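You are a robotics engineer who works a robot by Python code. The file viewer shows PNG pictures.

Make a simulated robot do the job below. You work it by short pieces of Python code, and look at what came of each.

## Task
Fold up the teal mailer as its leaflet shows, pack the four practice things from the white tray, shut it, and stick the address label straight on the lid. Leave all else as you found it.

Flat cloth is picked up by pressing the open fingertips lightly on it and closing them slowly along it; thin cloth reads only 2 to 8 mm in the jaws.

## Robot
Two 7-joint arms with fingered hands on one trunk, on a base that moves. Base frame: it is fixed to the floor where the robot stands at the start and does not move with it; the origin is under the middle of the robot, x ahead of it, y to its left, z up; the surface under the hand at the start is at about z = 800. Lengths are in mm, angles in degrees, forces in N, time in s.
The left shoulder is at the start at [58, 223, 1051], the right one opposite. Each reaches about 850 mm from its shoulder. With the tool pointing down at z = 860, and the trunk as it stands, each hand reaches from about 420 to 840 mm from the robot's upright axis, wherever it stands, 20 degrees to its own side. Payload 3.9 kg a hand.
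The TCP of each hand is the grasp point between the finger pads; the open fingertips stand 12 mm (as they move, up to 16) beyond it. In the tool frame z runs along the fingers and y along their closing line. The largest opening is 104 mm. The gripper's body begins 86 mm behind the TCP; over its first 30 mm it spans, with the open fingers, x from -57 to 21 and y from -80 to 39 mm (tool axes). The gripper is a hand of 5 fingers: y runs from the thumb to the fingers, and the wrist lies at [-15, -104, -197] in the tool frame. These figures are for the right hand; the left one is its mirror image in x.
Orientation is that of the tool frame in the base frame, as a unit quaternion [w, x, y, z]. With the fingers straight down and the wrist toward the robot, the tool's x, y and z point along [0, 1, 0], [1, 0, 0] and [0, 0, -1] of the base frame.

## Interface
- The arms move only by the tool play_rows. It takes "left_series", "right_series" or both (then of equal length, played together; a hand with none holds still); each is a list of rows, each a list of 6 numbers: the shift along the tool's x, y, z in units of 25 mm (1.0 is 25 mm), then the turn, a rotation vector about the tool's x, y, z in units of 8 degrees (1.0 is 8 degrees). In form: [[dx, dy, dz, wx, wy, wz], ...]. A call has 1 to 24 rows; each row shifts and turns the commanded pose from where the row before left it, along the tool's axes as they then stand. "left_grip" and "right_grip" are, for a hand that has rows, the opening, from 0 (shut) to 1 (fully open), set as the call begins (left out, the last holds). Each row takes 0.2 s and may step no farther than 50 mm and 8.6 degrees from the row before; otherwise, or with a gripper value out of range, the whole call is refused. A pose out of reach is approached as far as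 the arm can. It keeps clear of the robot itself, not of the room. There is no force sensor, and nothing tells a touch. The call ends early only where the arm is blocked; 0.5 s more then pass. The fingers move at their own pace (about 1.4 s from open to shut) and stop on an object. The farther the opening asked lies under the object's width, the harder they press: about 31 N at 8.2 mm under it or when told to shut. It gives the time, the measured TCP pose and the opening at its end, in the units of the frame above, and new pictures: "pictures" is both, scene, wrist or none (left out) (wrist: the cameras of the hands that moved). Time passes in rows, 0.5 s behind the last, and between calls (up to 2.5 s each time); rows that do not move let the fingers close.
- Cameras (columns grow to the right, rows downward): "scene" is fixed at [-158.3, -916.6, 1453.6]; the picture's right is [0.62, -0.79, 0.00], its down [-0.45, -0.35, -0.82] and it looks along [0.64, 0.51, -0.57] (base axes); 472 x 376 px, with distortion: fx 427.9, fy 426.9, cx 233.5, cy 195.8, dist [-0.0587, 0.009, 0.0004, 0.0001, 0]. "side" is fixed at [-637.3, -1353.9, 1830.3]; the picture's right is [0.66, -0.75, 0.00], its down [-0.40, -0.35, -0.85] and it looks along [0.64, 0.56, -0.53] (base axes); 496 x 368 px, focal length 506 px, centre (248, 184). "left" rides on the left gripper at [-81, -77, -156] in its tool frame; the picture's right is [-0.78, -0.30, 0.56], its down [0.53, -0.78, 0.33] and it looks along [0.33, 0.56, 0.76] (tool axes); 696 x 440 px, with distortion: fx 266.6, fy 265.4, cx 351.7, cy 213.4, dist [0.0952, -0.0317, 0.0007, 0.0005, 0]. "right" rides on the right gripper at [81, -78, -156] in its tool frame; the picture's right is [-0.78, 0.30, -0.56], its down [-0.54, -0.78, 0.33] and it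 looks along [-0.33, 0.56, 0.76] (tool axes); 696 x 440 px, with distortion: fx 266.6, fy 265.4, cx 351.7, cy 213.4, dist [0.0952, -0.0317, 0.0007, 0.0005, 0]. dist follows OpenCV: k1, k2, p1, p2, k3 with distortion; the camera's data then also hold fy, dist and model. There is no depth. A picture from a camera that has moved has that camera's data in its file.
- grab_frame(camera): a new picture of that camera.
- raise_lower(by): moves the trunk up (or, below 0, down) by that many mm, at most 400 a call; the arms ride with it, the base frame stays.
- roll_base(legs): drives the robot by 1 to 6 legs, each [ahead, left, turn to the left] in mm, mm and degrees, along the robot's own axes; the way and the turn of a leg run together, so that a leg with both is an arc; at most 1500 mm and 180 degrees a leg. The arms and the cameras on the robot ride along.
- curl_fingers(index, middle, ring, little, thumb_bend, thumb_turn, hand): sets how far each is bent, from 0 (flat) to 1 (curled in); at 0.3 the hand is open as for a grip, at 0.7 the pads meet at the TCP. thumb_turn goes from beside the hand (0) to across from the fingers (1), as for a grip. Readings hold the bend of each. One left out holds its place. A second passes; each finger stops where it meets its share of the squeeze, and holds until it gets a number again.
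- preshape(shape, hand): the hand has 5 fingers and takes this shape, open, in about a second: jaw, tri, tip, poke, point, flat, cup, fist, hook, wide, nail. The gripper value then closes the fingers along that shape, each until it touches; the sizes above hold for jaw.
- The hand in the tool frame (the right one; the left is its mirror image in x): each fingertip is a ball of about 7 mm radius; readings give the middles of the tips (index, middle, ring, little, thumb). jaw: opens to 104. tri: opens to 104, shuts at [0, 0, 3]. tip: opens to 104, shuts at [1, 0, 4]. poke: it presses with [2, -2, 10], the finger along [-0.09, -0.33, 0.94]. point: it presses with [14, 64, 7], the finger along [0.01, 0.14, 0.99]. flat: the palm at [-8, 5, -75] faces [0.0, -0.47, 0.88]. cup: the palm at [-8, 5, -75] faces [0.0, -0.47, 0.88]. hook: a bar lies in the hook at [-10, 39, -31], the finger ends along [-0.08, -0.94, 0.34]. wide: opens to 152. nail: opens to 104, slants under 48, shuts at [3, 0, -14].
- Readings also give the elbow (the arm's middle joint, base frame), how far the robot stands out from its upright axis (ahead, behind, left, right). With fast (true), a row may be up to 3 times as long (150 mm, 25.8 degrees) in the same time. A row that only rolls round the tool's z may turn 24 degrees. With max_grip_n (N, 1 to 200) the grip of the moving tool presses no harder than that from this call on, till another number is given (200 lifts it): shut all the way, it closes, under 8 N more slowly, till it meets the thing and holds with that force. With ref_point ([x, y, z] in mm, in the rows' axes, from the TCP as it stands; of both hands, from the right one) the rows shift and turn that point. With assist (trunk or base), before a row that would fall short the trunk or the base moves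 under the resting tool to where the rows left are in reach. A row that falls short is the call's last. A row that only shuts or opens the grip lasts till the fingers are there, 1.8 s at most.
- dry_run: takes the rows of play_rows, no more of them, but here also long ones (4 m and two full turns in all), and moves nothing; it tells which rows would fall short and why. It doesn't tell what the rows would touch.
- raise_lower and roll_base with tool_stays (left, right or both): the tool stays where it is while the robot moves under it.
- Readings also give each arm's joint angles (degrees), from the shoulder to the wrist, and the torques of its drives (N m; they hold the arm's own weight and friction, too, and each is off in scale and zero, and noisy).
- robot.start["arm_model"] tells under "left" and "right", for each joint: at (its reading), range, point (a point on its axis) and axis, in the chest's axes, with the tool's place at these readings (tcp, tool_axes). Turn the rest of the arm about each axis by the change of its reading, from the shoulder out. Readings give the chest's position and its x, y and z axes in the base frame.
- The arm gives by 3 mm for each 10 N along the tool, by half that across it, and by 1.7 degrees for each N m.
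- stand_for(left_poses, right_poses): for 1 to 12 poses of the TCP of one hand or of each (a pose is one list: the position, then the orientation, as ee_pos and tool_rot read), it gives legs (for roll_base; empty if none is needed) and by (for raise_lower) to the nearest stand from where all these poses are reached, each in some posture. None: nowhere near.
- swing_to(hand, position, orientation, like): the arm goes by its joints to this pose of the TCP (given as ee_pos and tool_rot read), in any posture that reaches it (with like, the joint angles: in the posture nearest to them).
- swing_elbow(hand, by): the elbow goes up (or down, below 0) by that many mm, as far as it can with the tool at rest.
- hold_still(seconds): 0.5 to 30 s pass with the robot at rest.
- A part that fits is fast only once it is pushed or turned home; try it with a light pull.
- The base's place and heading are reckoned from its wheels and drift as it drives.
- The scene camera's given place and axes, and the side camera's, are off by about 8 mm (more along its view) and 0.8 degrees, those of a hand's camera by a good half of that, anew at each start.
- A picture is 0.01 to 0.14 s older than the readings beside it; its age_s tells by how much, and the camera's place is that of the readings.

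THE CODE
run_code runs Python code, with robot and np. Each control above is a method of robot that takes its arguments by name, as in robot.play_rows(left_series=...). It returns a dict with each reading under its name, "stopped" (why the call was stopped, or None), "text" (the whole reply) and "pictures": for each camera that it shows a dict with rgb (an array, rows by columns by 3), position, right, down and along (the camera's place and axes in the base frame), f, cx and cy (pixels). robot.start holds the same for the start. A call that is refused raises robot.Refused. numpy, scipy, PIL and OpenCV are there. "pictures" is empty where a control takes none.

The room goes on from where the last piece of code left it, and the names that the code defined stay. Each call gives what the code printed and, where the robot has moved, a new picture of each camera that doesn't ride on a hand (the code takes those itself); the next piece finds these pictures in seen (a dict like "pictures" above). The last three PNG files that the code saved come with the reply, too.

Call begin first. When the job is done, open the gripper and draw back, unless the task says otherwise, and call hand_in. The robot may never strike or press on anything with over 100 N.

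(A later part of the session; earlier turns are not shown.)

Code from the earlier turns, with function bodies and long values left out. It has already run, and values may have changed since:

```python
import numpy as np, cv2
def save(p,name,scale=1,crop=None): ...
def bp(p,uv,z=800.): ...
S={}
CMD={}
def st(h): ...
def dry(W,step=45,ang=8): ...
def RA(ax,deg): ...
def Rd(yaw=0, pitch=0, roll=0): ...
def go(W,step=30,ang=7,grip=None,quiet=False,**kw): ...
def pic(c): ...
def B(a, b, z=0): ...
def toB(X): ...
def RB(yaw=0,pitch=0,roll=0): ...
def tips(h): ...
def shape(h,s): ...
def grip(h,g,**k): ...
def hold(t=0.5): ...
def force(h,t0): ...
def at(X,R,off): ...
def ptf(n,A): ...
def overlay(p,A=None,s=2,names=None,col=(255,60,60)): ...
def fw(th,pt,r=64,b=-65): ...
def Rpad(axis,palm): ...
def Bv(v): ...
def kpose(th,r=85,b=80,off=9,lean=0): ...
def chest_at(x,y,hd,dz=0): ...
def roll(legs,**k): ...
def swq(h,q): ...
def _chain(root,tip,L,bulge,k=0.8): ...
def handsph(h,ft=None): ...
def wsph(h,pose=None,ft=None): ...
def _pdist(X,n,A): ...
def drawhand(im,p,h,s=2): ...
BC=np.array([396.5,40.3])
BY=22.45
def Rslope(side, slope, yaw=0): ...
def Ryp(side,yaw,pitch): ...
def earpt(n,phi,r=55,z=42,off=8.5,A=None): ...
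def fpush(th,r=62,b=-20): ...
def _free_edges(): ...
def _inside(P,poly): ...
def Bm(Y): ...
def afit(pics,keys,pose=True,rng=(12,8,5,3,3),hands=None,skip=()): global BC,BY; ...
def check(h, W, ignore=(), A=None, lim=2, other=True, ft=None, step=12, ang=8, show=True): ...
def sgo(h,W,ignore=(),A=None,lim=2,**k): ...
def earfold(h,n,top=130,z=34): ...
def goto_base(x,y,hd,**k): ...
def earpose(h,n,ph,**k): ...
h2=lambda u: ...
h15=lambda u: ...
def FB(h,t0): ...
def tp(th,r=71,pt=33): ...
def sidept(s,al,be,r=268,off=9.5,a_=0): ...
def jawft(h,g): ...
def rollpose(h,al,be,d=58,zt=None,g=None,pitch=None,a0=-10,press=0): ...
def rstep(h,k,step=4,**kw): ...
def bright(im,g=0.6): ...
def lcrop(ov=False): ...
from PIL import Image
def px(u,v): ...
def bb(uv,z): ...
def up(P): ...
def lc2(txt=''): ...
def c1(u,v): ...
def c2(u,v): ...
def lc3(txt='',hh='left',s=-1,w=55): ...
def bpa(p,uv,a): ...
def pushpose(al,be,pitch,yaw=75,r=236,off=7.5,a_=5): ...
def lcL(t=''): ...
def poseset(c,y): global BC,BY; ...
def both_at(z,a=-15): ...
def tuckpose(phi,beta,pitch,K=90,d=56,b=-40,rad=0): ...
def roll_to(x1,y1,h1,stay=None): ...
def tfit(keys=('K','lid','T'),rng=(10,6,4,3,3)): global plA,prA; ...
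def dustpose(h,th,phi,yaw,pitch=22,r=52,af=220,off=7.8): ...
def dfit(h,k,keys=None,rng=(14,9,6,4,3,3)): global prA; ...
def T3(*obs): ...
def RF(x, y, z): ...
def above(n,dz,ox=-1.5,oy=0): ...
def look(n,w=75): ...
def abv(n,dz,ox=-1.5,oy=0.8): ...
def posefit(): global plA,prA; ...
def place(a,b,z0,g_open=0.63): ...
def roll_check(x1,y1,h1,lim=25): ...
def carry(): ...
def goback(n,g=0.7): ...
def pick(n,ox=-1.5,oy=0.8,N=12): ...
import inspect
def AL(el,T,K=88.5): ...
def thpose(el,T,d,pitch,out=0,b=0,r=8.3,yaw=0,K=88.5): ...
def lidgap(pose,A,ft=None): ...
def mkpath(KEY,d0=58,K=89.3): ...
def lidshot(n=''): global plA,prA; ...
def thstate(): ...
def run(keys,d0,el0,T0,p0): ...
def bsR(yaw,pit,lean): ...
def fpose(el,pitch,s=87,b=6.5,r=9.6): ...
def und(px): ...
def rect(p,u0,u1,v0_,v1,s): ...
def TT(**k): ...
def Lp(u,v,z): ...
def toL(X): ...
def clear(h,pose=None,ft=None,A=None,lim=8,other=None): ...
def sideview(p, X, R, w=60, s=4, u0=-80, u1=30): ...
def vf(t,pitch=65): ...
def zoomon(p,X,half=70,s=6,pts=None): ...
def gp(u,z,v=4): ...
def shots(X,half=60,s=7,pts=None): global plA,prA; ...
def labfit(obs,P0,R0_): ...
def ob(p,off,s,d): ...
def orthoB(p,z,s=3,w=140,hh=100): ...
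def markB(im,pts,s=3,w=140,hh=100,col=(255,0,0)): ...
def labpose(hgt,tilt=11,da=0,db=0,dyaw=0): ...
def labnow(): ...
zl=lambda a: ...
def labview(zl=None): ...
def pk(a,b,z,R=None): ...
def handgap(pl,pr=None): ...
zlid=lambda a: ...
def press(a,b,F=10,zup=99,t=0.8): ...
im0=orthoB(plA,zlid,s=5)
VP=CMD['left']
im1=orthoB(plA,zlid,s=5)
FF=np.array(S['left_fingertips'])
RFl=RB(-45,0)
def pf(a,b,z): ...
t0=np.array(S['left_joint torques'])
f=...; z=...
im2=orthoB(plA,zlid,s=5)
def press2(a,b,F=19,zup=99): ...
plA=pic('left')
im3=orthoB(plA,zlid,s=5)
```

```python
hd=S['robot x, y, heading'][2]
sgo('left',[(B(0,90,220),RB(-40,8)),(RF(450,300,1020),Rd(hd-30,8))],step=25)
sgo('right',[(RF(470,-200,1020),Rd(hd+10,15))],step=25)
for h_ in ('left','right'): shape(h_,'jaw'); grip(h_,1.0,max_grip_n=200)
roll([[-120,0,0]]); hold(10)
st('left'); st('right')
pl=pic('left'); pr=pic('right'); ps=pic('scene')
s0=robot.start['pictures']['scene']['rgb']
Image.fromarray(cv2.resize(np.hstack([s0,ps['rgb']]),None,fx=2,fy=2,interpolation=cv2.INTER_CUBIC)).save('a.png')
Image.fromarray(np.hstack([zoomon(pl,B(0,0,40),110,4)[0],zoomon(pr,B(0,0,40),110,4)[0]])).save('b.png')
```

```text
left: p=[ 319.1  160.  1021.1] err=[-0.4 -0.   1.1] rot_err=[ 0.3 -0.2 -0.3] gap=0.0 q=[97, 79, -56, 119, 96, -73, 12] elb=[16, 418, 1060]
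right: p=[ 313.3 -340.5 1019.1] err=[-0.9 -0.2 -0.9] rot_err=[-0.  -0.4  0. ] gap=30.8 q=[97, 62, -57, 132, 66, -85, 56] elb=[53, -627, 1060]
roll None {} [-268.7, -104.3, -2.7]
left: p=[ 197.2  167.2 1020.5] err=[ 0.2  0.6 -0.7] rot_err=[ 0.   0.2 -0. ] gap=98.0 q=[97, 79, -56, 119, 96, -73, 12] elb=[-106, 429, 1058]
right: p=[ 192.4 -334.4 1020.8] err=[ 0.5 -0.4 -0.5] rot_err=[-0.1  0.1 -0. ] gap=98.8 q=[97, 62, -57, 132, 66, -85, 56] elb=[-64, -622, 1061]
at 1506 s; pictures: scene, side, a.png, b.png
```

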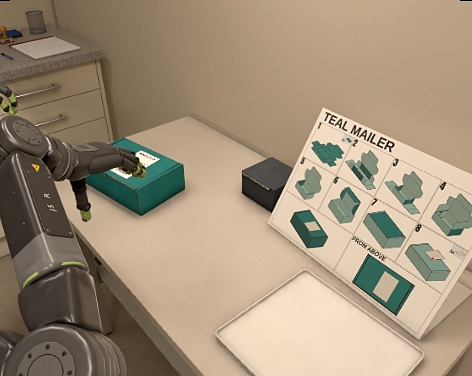

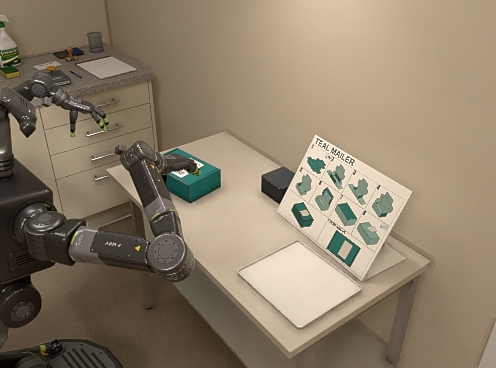

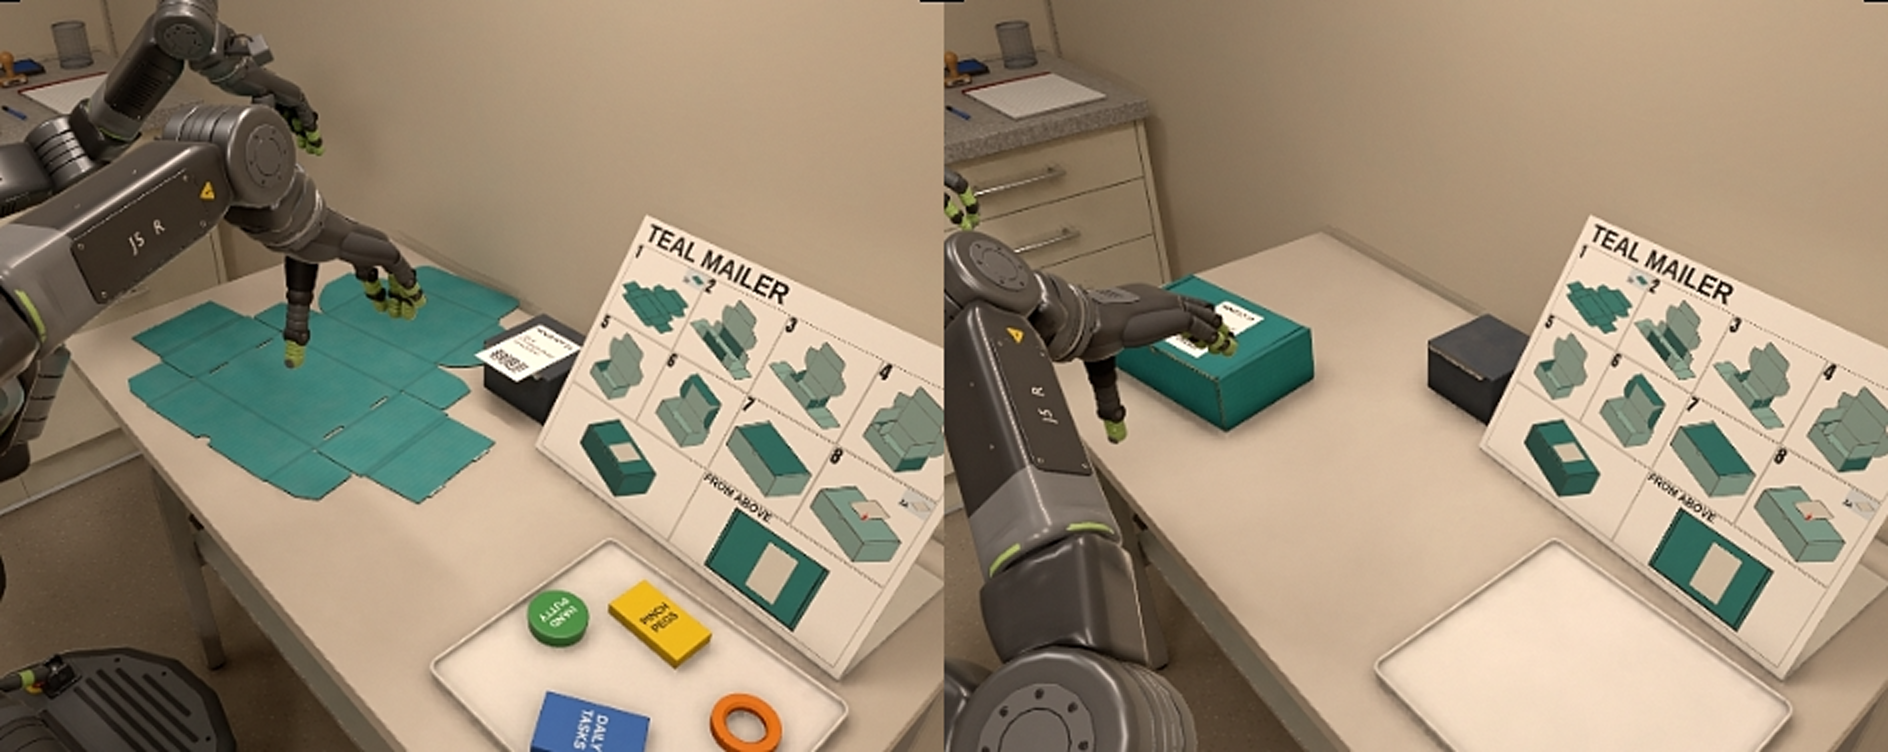

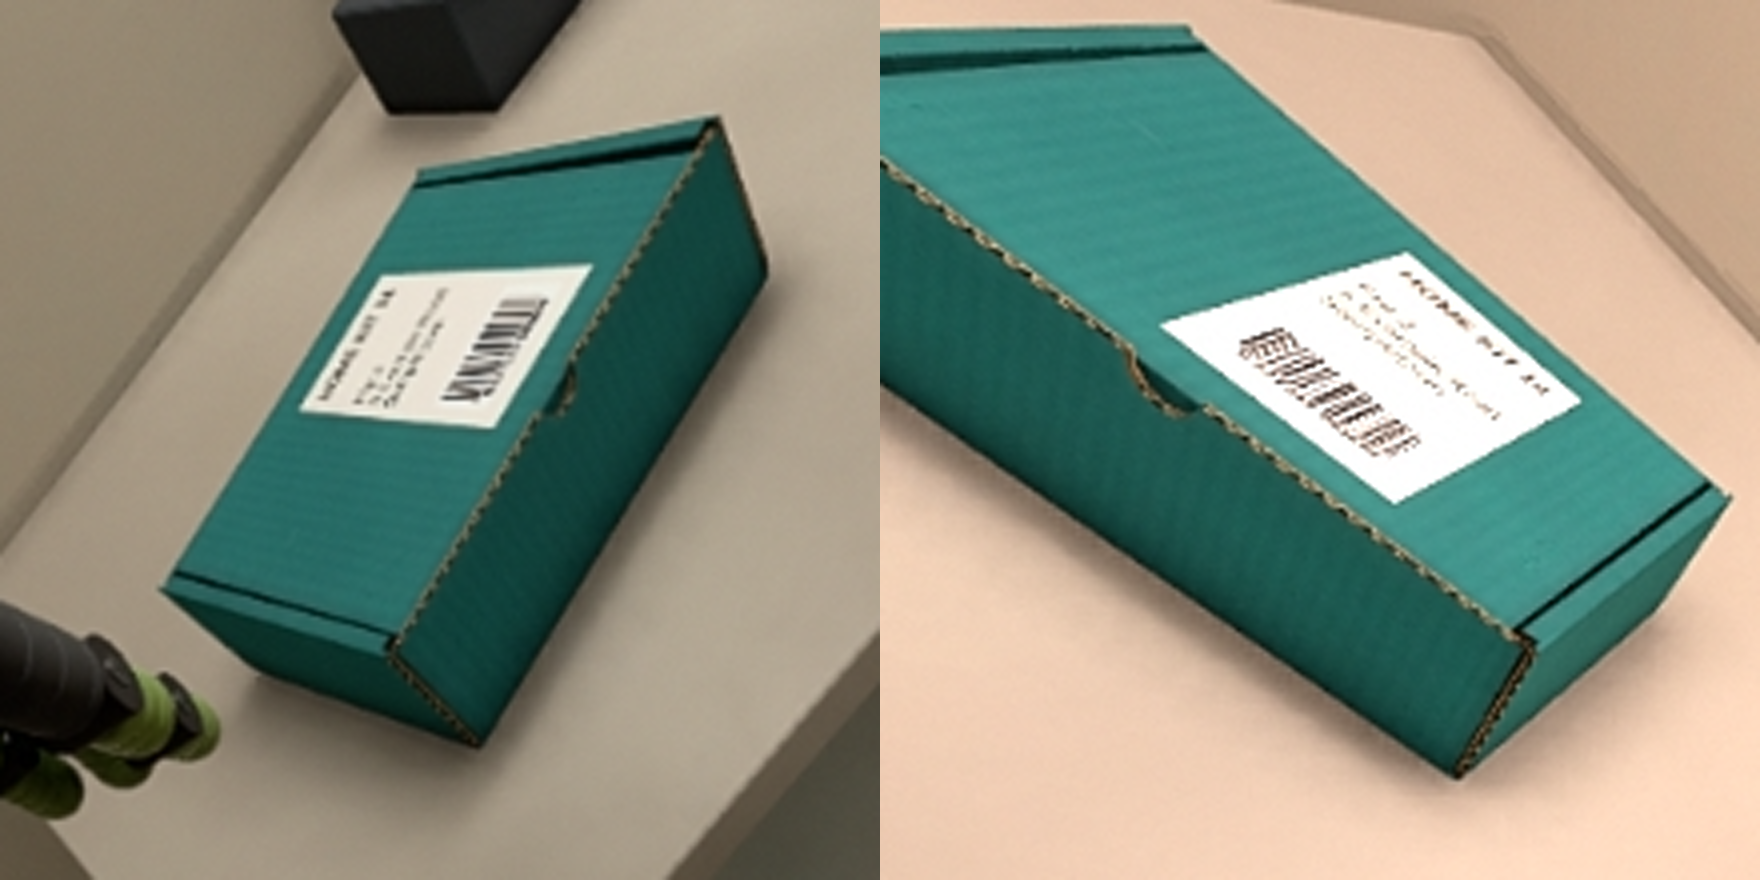

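```python
P0=robot.start['pictures']['scene']
a_=cv2.resize(P0['rgb'][150:260,60:260],None,fx=7,fy=7,interpolation=cv2.INTER_CUBIC); b_=cv2.resize(ps['rgb'][150:260,60:260],None,fx=7,fy=7,interpolation=cv2.INTER_CUBIC)
Image.fromarray(np.vstack([a_,b_])).save('a.png')
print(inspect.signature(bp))
for n,px in dict(FR0=(305,452),BR0=(402,388),FR1=(281,431),BR1=(368,375)).items(): print(n,np.round(bp(ps,(np.array(px)-0.5)/2,801),1))
```

```text
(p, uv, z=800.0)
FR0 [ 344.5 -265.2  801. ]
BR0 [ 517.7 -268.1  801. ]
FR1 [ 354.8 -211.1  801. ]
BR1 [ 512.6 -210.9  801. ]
at 1506 s; pictures: a.png
```

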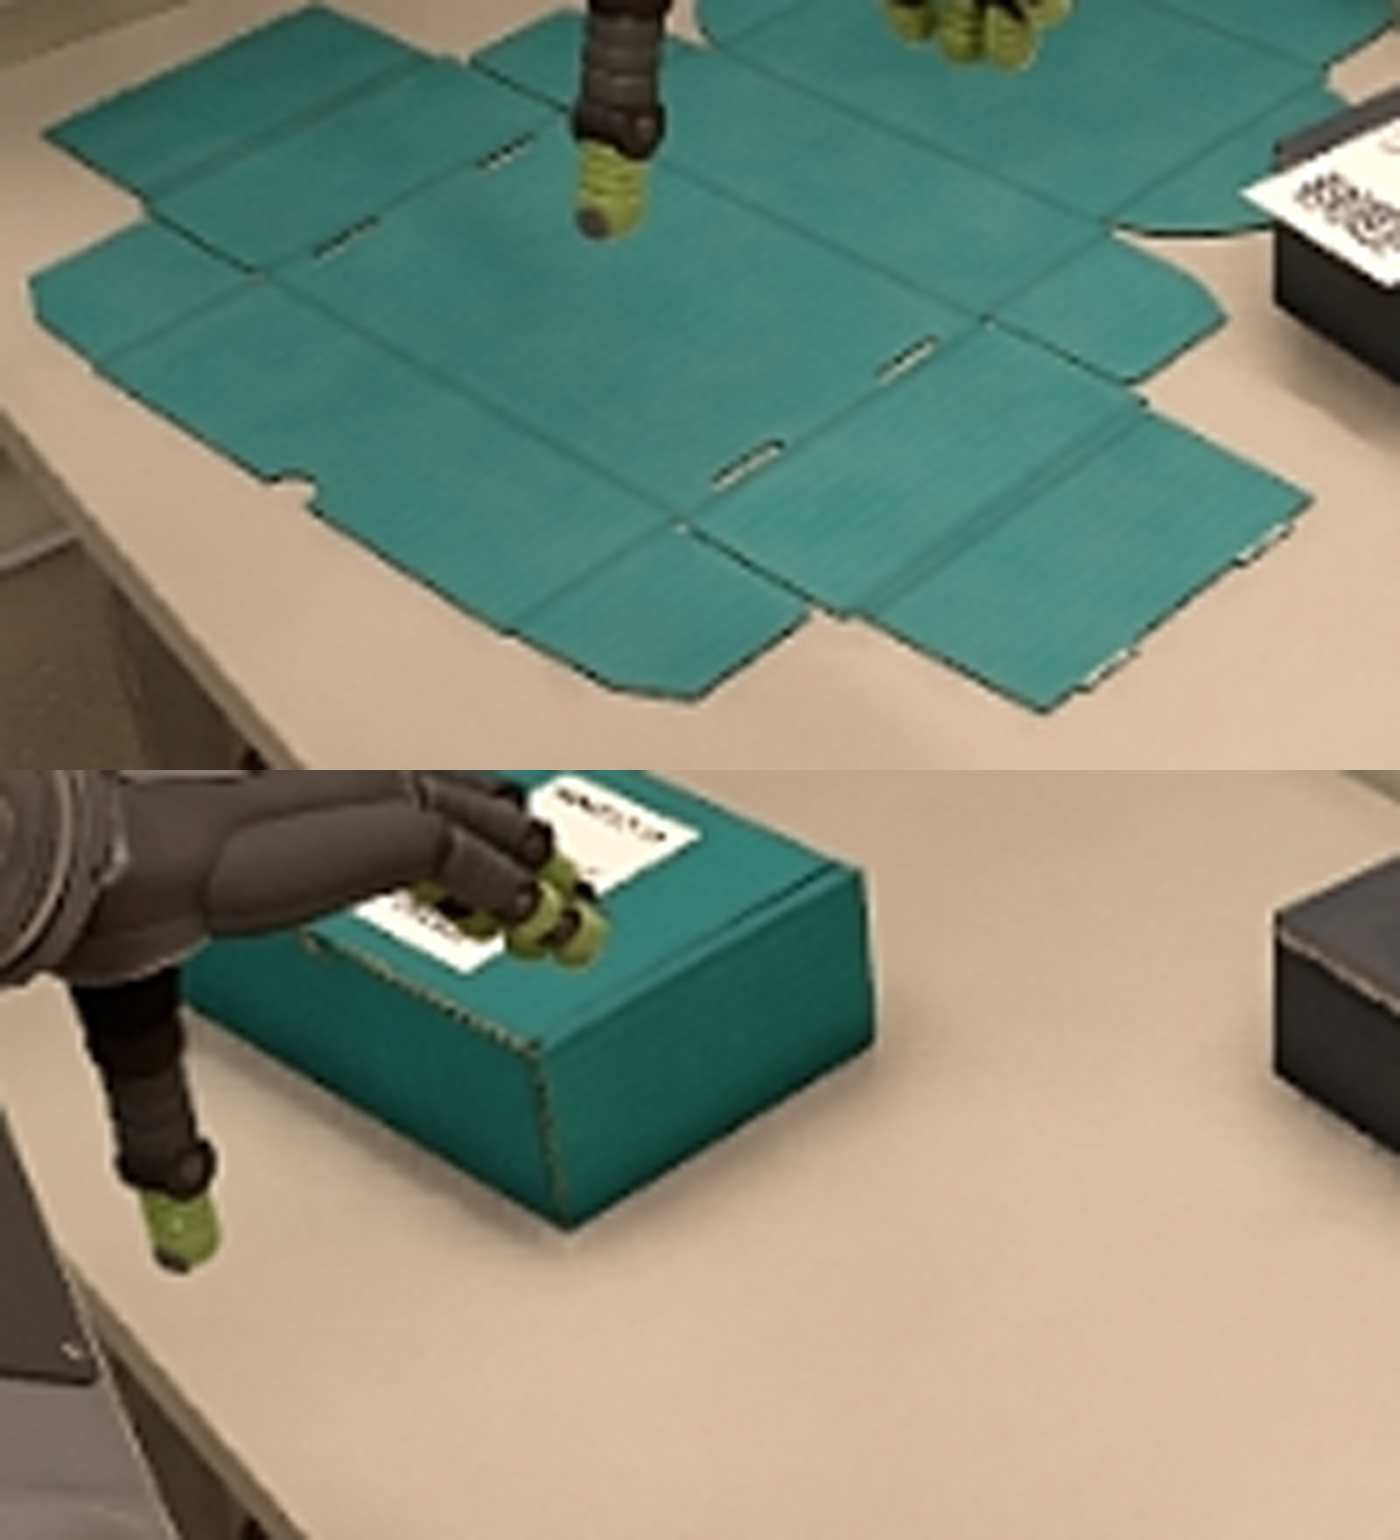

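```python
f7=lambda px,z: bp(ps,np.array(px)/7-0.5+[60,150],z)
FR0,BR0,FL0=f7((682,524),803),f7((988,320),803),f7((265,272),803); FR1,BR1=f7((570,462),801),f7((876,276),801)
print(FR0,BR0,FL0,FR1,BR1)
yw=lambda a,b: np.degrees(np.arctan2(*(b-a)[[1,0]]))
print('yaw0',yw(FR0,BR0),yw(FR0,FL0)-90,'yaw1',yw(FR1,BR1))
def cen(F,B_,w): u=(B_-F)/np.linalg.norm(B_-F); return (F+B_)/2+w*np.array([-u[1],u[0],0])
c0=cen(FR0,BR0,119.5); c1=cen(FR1,BR1,121); print(c0,c1,c0-c1)
rc=roll_check(-130,-115,-3); print(rc)
if not rc:
    roll_to(-130,-115,-3)
    sgo('left',[(B(-10,190,170),RB(-30,8))],step=25); hold(0.5)
    plA=pic('left'); prA=pic('right'); afit([plA,prA],[],skip=('IR','PR','eFR','eKR','IL','PL','eFL','eKL','T','DL','DR'),rng=(12,8,5,3,3))
    Image.fromarray(overlay(plA,names=['F','K','lid','SL','SR','PL','PR'])).save('a.png')
```

```text
[ 353.6 -272.2  803. ] [ 510.4 -274.3  803. ] [362.3 -30.3 803. ] [ 355.2 -213.2  801. ] [ 508.1 -218.4  801. ]
yaw0 -0.7746118921301153 -2.055054677120623 yaw1 -1.9603426524107768
[ 433.6 -153.8  803. ] [435.8 -94.9 801. ] [ -2.2 -58.9   2. ]
[]
roll None {} [-130.0, -116.7, -3.1]
left: p=[409.5 121.4 972.8] err=[-2.1 -0.9  1.3] rot_err=[-0.3  0.1  0. ] gap=98.0 q=[92, 68, -61, 112, 82, -68, 18] elb=[93, 391, 1046]
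{} [423.9 -69.8] 0.69 med 0.53 n 110
at 1509 s; pictures: scene, side, a.png
```

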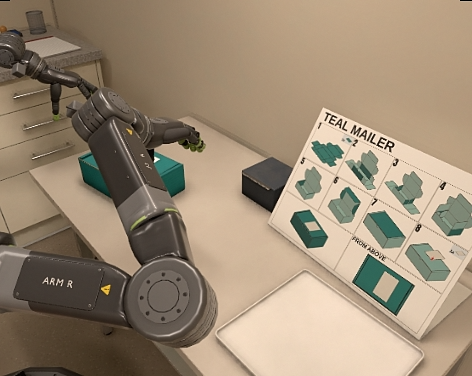

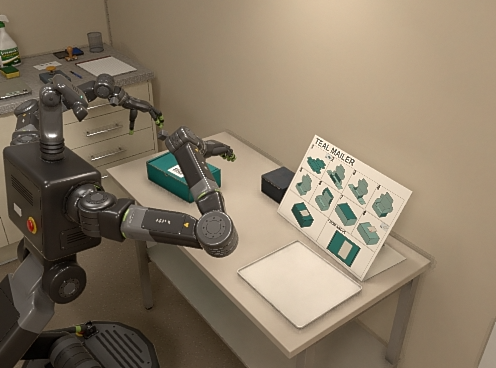

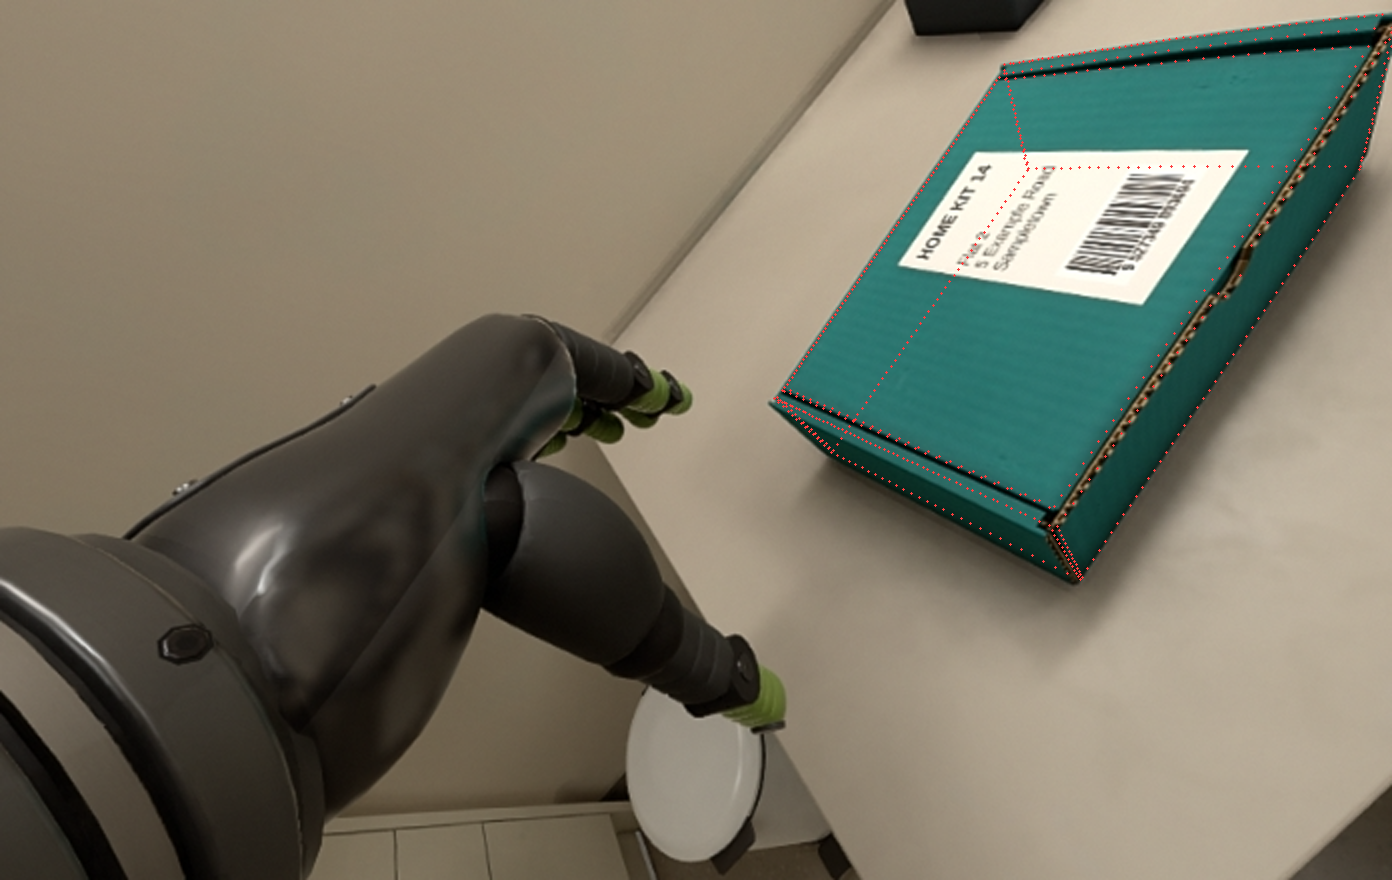

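```python
FTL=np.array(S['left_fingertips']); ea=B(1,0,0)-B(0,0,0); eb=B(0,1,0)-B(0,0,0)
best=None
for yaw in np.arange(-4,6,0.25):
    R_=RA(ea,-13)@RB(yaw,2); d=abs((R_@(FTL[0]-FTL[4]))@eb)
    if best is None or d<best[0]: best=(d,yaw,R_)
print(best[:2]); RS=best[2]; mid=(FTL[0]+FTL[4])/2
def ps_(b,z=48): return at(B(0,b,z),RS,mid)
print((RS@[0,0,-1]).round(2),[toB(ps_(131)[0]+RS@t).round(0).tolist() for t in FTL],clear('left',ps_(131),lim=8),handgap(ps_(72)))
print(dry({'left':[ps_(150,130),ps_(145),ps_(72)]})[:40])
sgo('left',[ps_(155,130),ps_(143)],step=15,lim=4); hold(0.5); t0=np.array(S['left_joint torques'])
for b in (131,120,100,80,72):
    assert go({'left':[ps_(b)]},step=4,quiet=True); f=force('left',t0); print(b,f.round(1)); assert np.linalg.norm(f)<10
Wo=[ps_(88,52),ps_(100,150)]
assert go({'left':Wo},step=10,quiet=True)
poseset(np.array(BC)-58*eb[:2],BY); hold(0.5)
plA=pic('left'); prA=pic('right'); afit([plA,prA],[],skip=('IR','PR','eFR','eKR','IL','PL','eFL','eKL','T','DL','DR'),rng=(12,8,5,3,3))
save(plA,'a.png',2)
```

```text
(np.float64(0.07407131923005617), np.float64(3.0))
[-0.   0.2  1. ] [[58.0, 131.0, 49.0], [61.0, 148.0, 45.0], [60.0, 165.0, 45.0], [56.0, 184.0, 59.0], [-58.0, 131.0, 47.0]] eFL:thumb3:4 eFL:thumb2:5 eKL:index3:5 eKL:index2:6 SL:thumb3:2 SL:index3:3 SL:thumb2:4 PL:thumb2:6 PL:index2:7 PL:index1:8 (258, 'cam', 'cam')
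every row is in reach
left fingertips at
left: p=[423.5  75.5 851.3] err=[-0.8 -1.5  0.3] rot_err=[ 0.   0.  -0.2] gap=98.0 q=[81, 60, -70, 116, 55, -69, 68] elb=[128, 368, 1003]
131 [-0.2  1.3  1.2]
120 [ 0.   1.2 -0. ]
100 [ 0.3  0.9 -1.1]
80 [ 1.   1.7 -1. ]
72 [ 0.9  1.  -0.8]
{} [ 428.5 -128.8] 0.34 med 0.66 n 72
at 1523 s; pictures: scene, side, a.png
```

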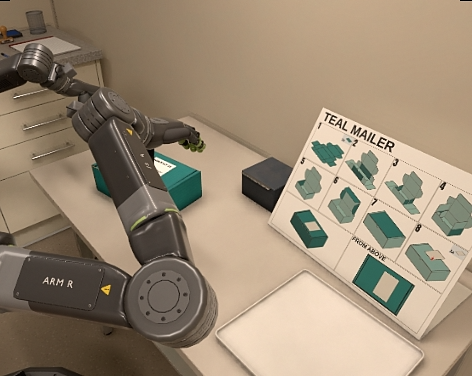

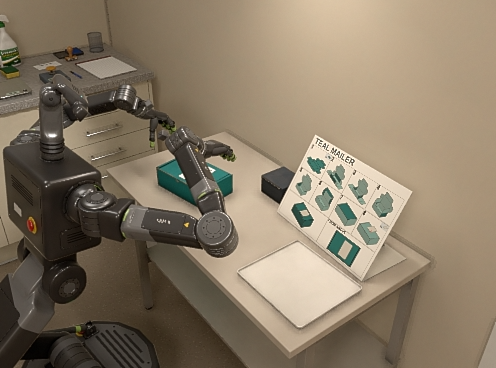

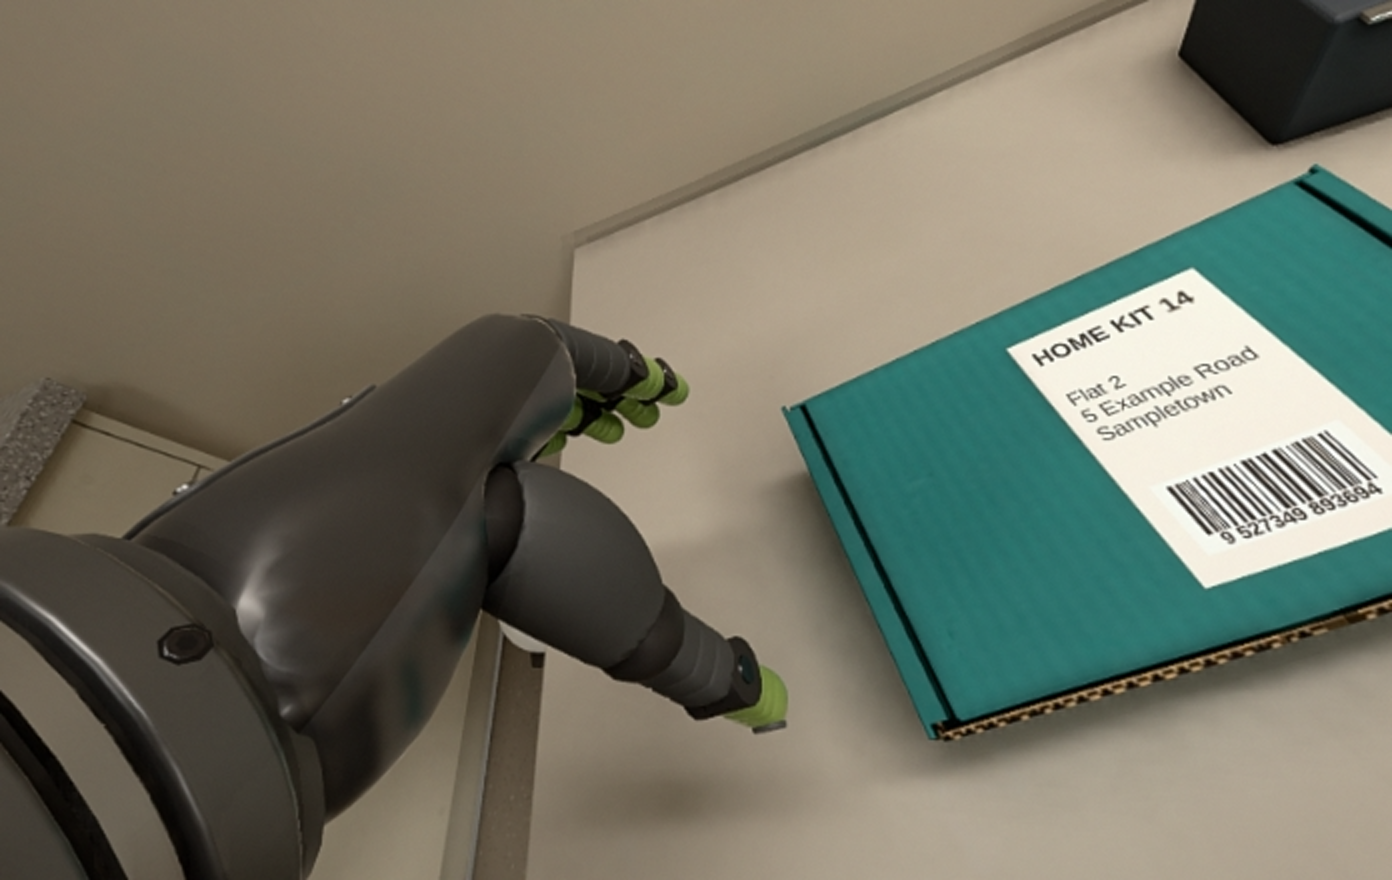

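```python
hd=S['robot x, y, heading'][2]
sgo('left',[(RF(450,300,1020),Rd(hd-30,8))],step=25)
sgo('right',[(RF(450,-260,1030),Rd(hd+10,15))],step=25)
roll([[-170,0,0]]); hold(10)
st('left'); st('right')
pl=pic('left'); pr=pic('right'); ps=pic('scene')
Image.fromarray(cv2.resize(np.hstack([s0,ps['rgb']]),None,fx=2,fy=2,interpolation=cv2.INTER_CUBIC)).save('a.png')
Image.fromarray(np.hstack([zoomon(pl,B(0,0,40),110,4)[0],zoomon(pr,B(0,0,40),110,4)[0]])).save('b.png')
```

```text
left: p=[ 335.6  156.4 1021. ] err=[ 0.  -2.1  1. ] rot_err=[ 0.1 -0.3  0.3] gap=96.5 q=[93, 80, -52, 119, 96, -73, 12] elb=[34, 418, 1058]
right: p=[ 303.6 -400.4 1029. ] err=[-1.7  0.3 -1. ] rot_err=[ 0.1 -0.5  0.2] gap=98.8 q=[96, 74, -53, 134, 74, -80, 48] elb=[7, -659, 1060]
roll None {} [-295.2, -109.1, -2.8]
left: p=[ 165.1  166.9 1020.1] err=[ 0.6  0.6 -1.1] rot_err=[0.1 0.1 0. ] gap=96.5 q=[93, 80, -52, 119, 96, -73, 12] elb=[-138, 426, 1058]
right: p=[ 135.2 -389.7 1030.1] err=[0.6 0.1 0.5] rot_err=[0.1 0.1 0. ] gap=98.8 q=[96, 74, -53, 133, 74, -80, 48] elb=[-162, -651, 1059]
at 1541 s; pictures: scene, side, a.png, b.png
```

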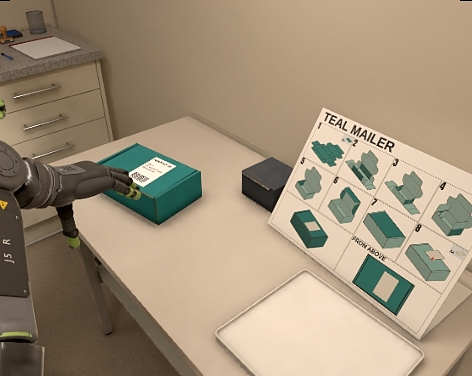

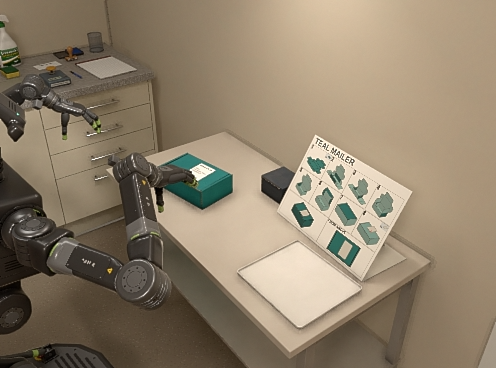

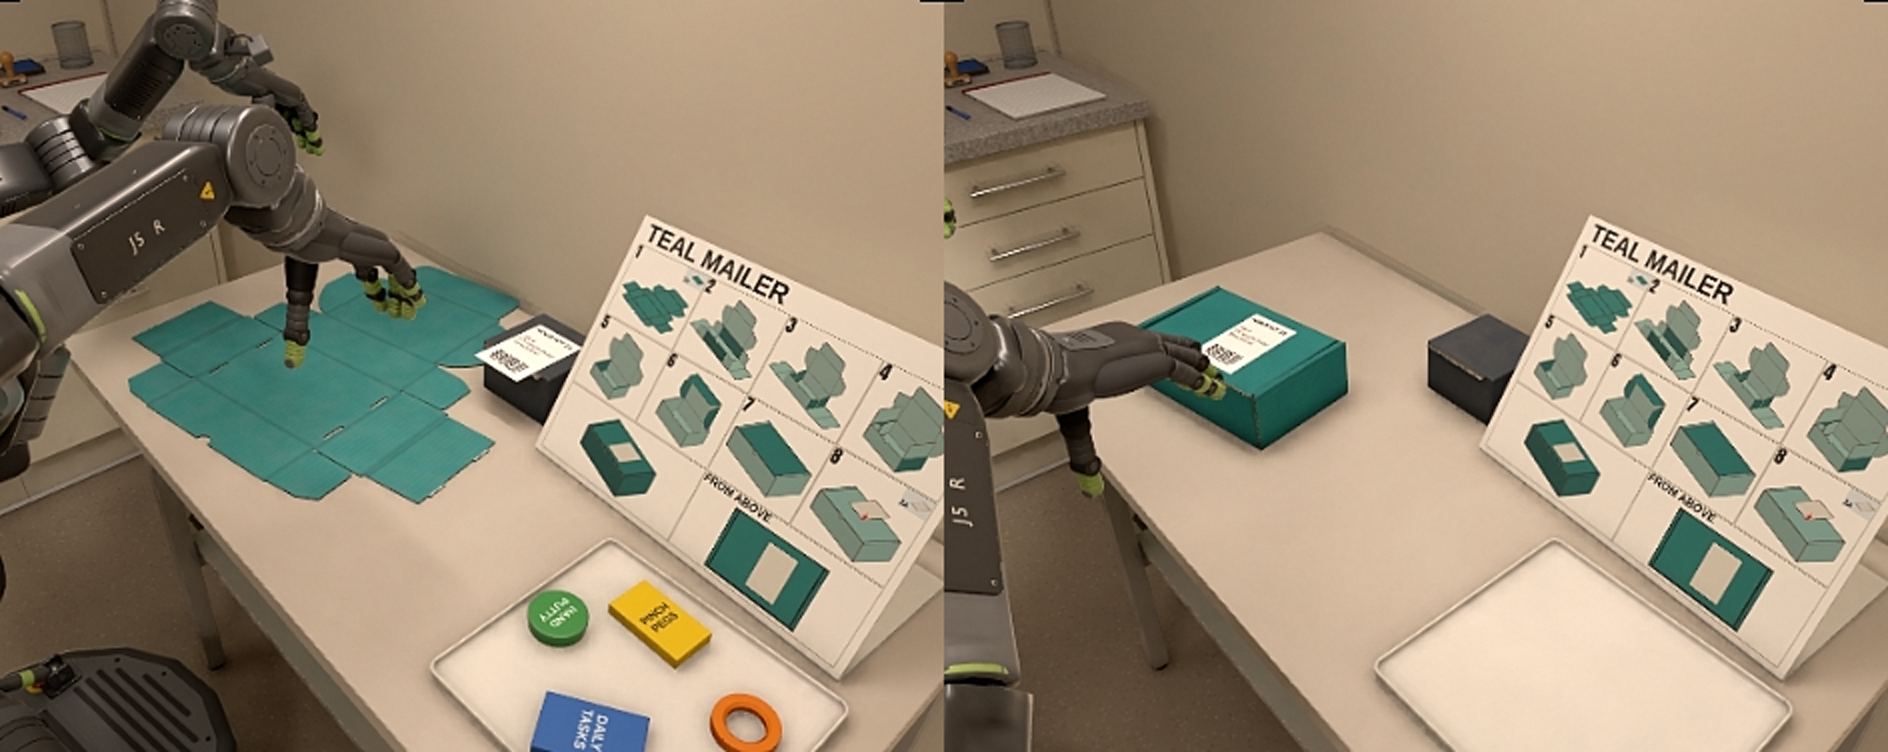

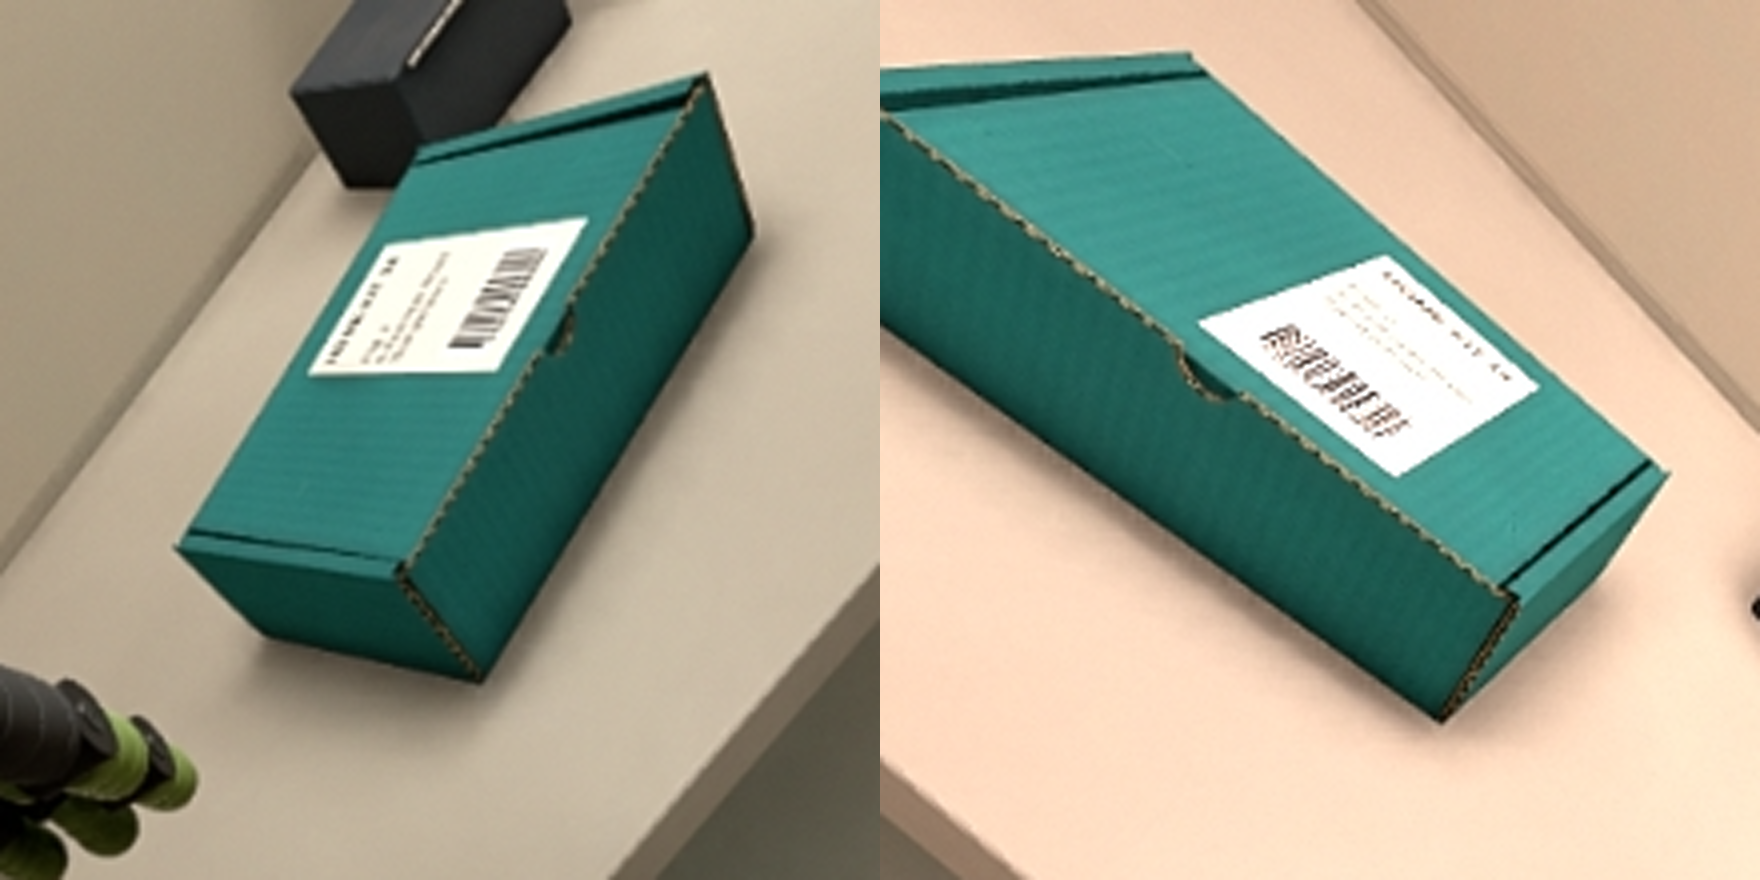

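Request:
hand_in()

```text
Handed in.
```

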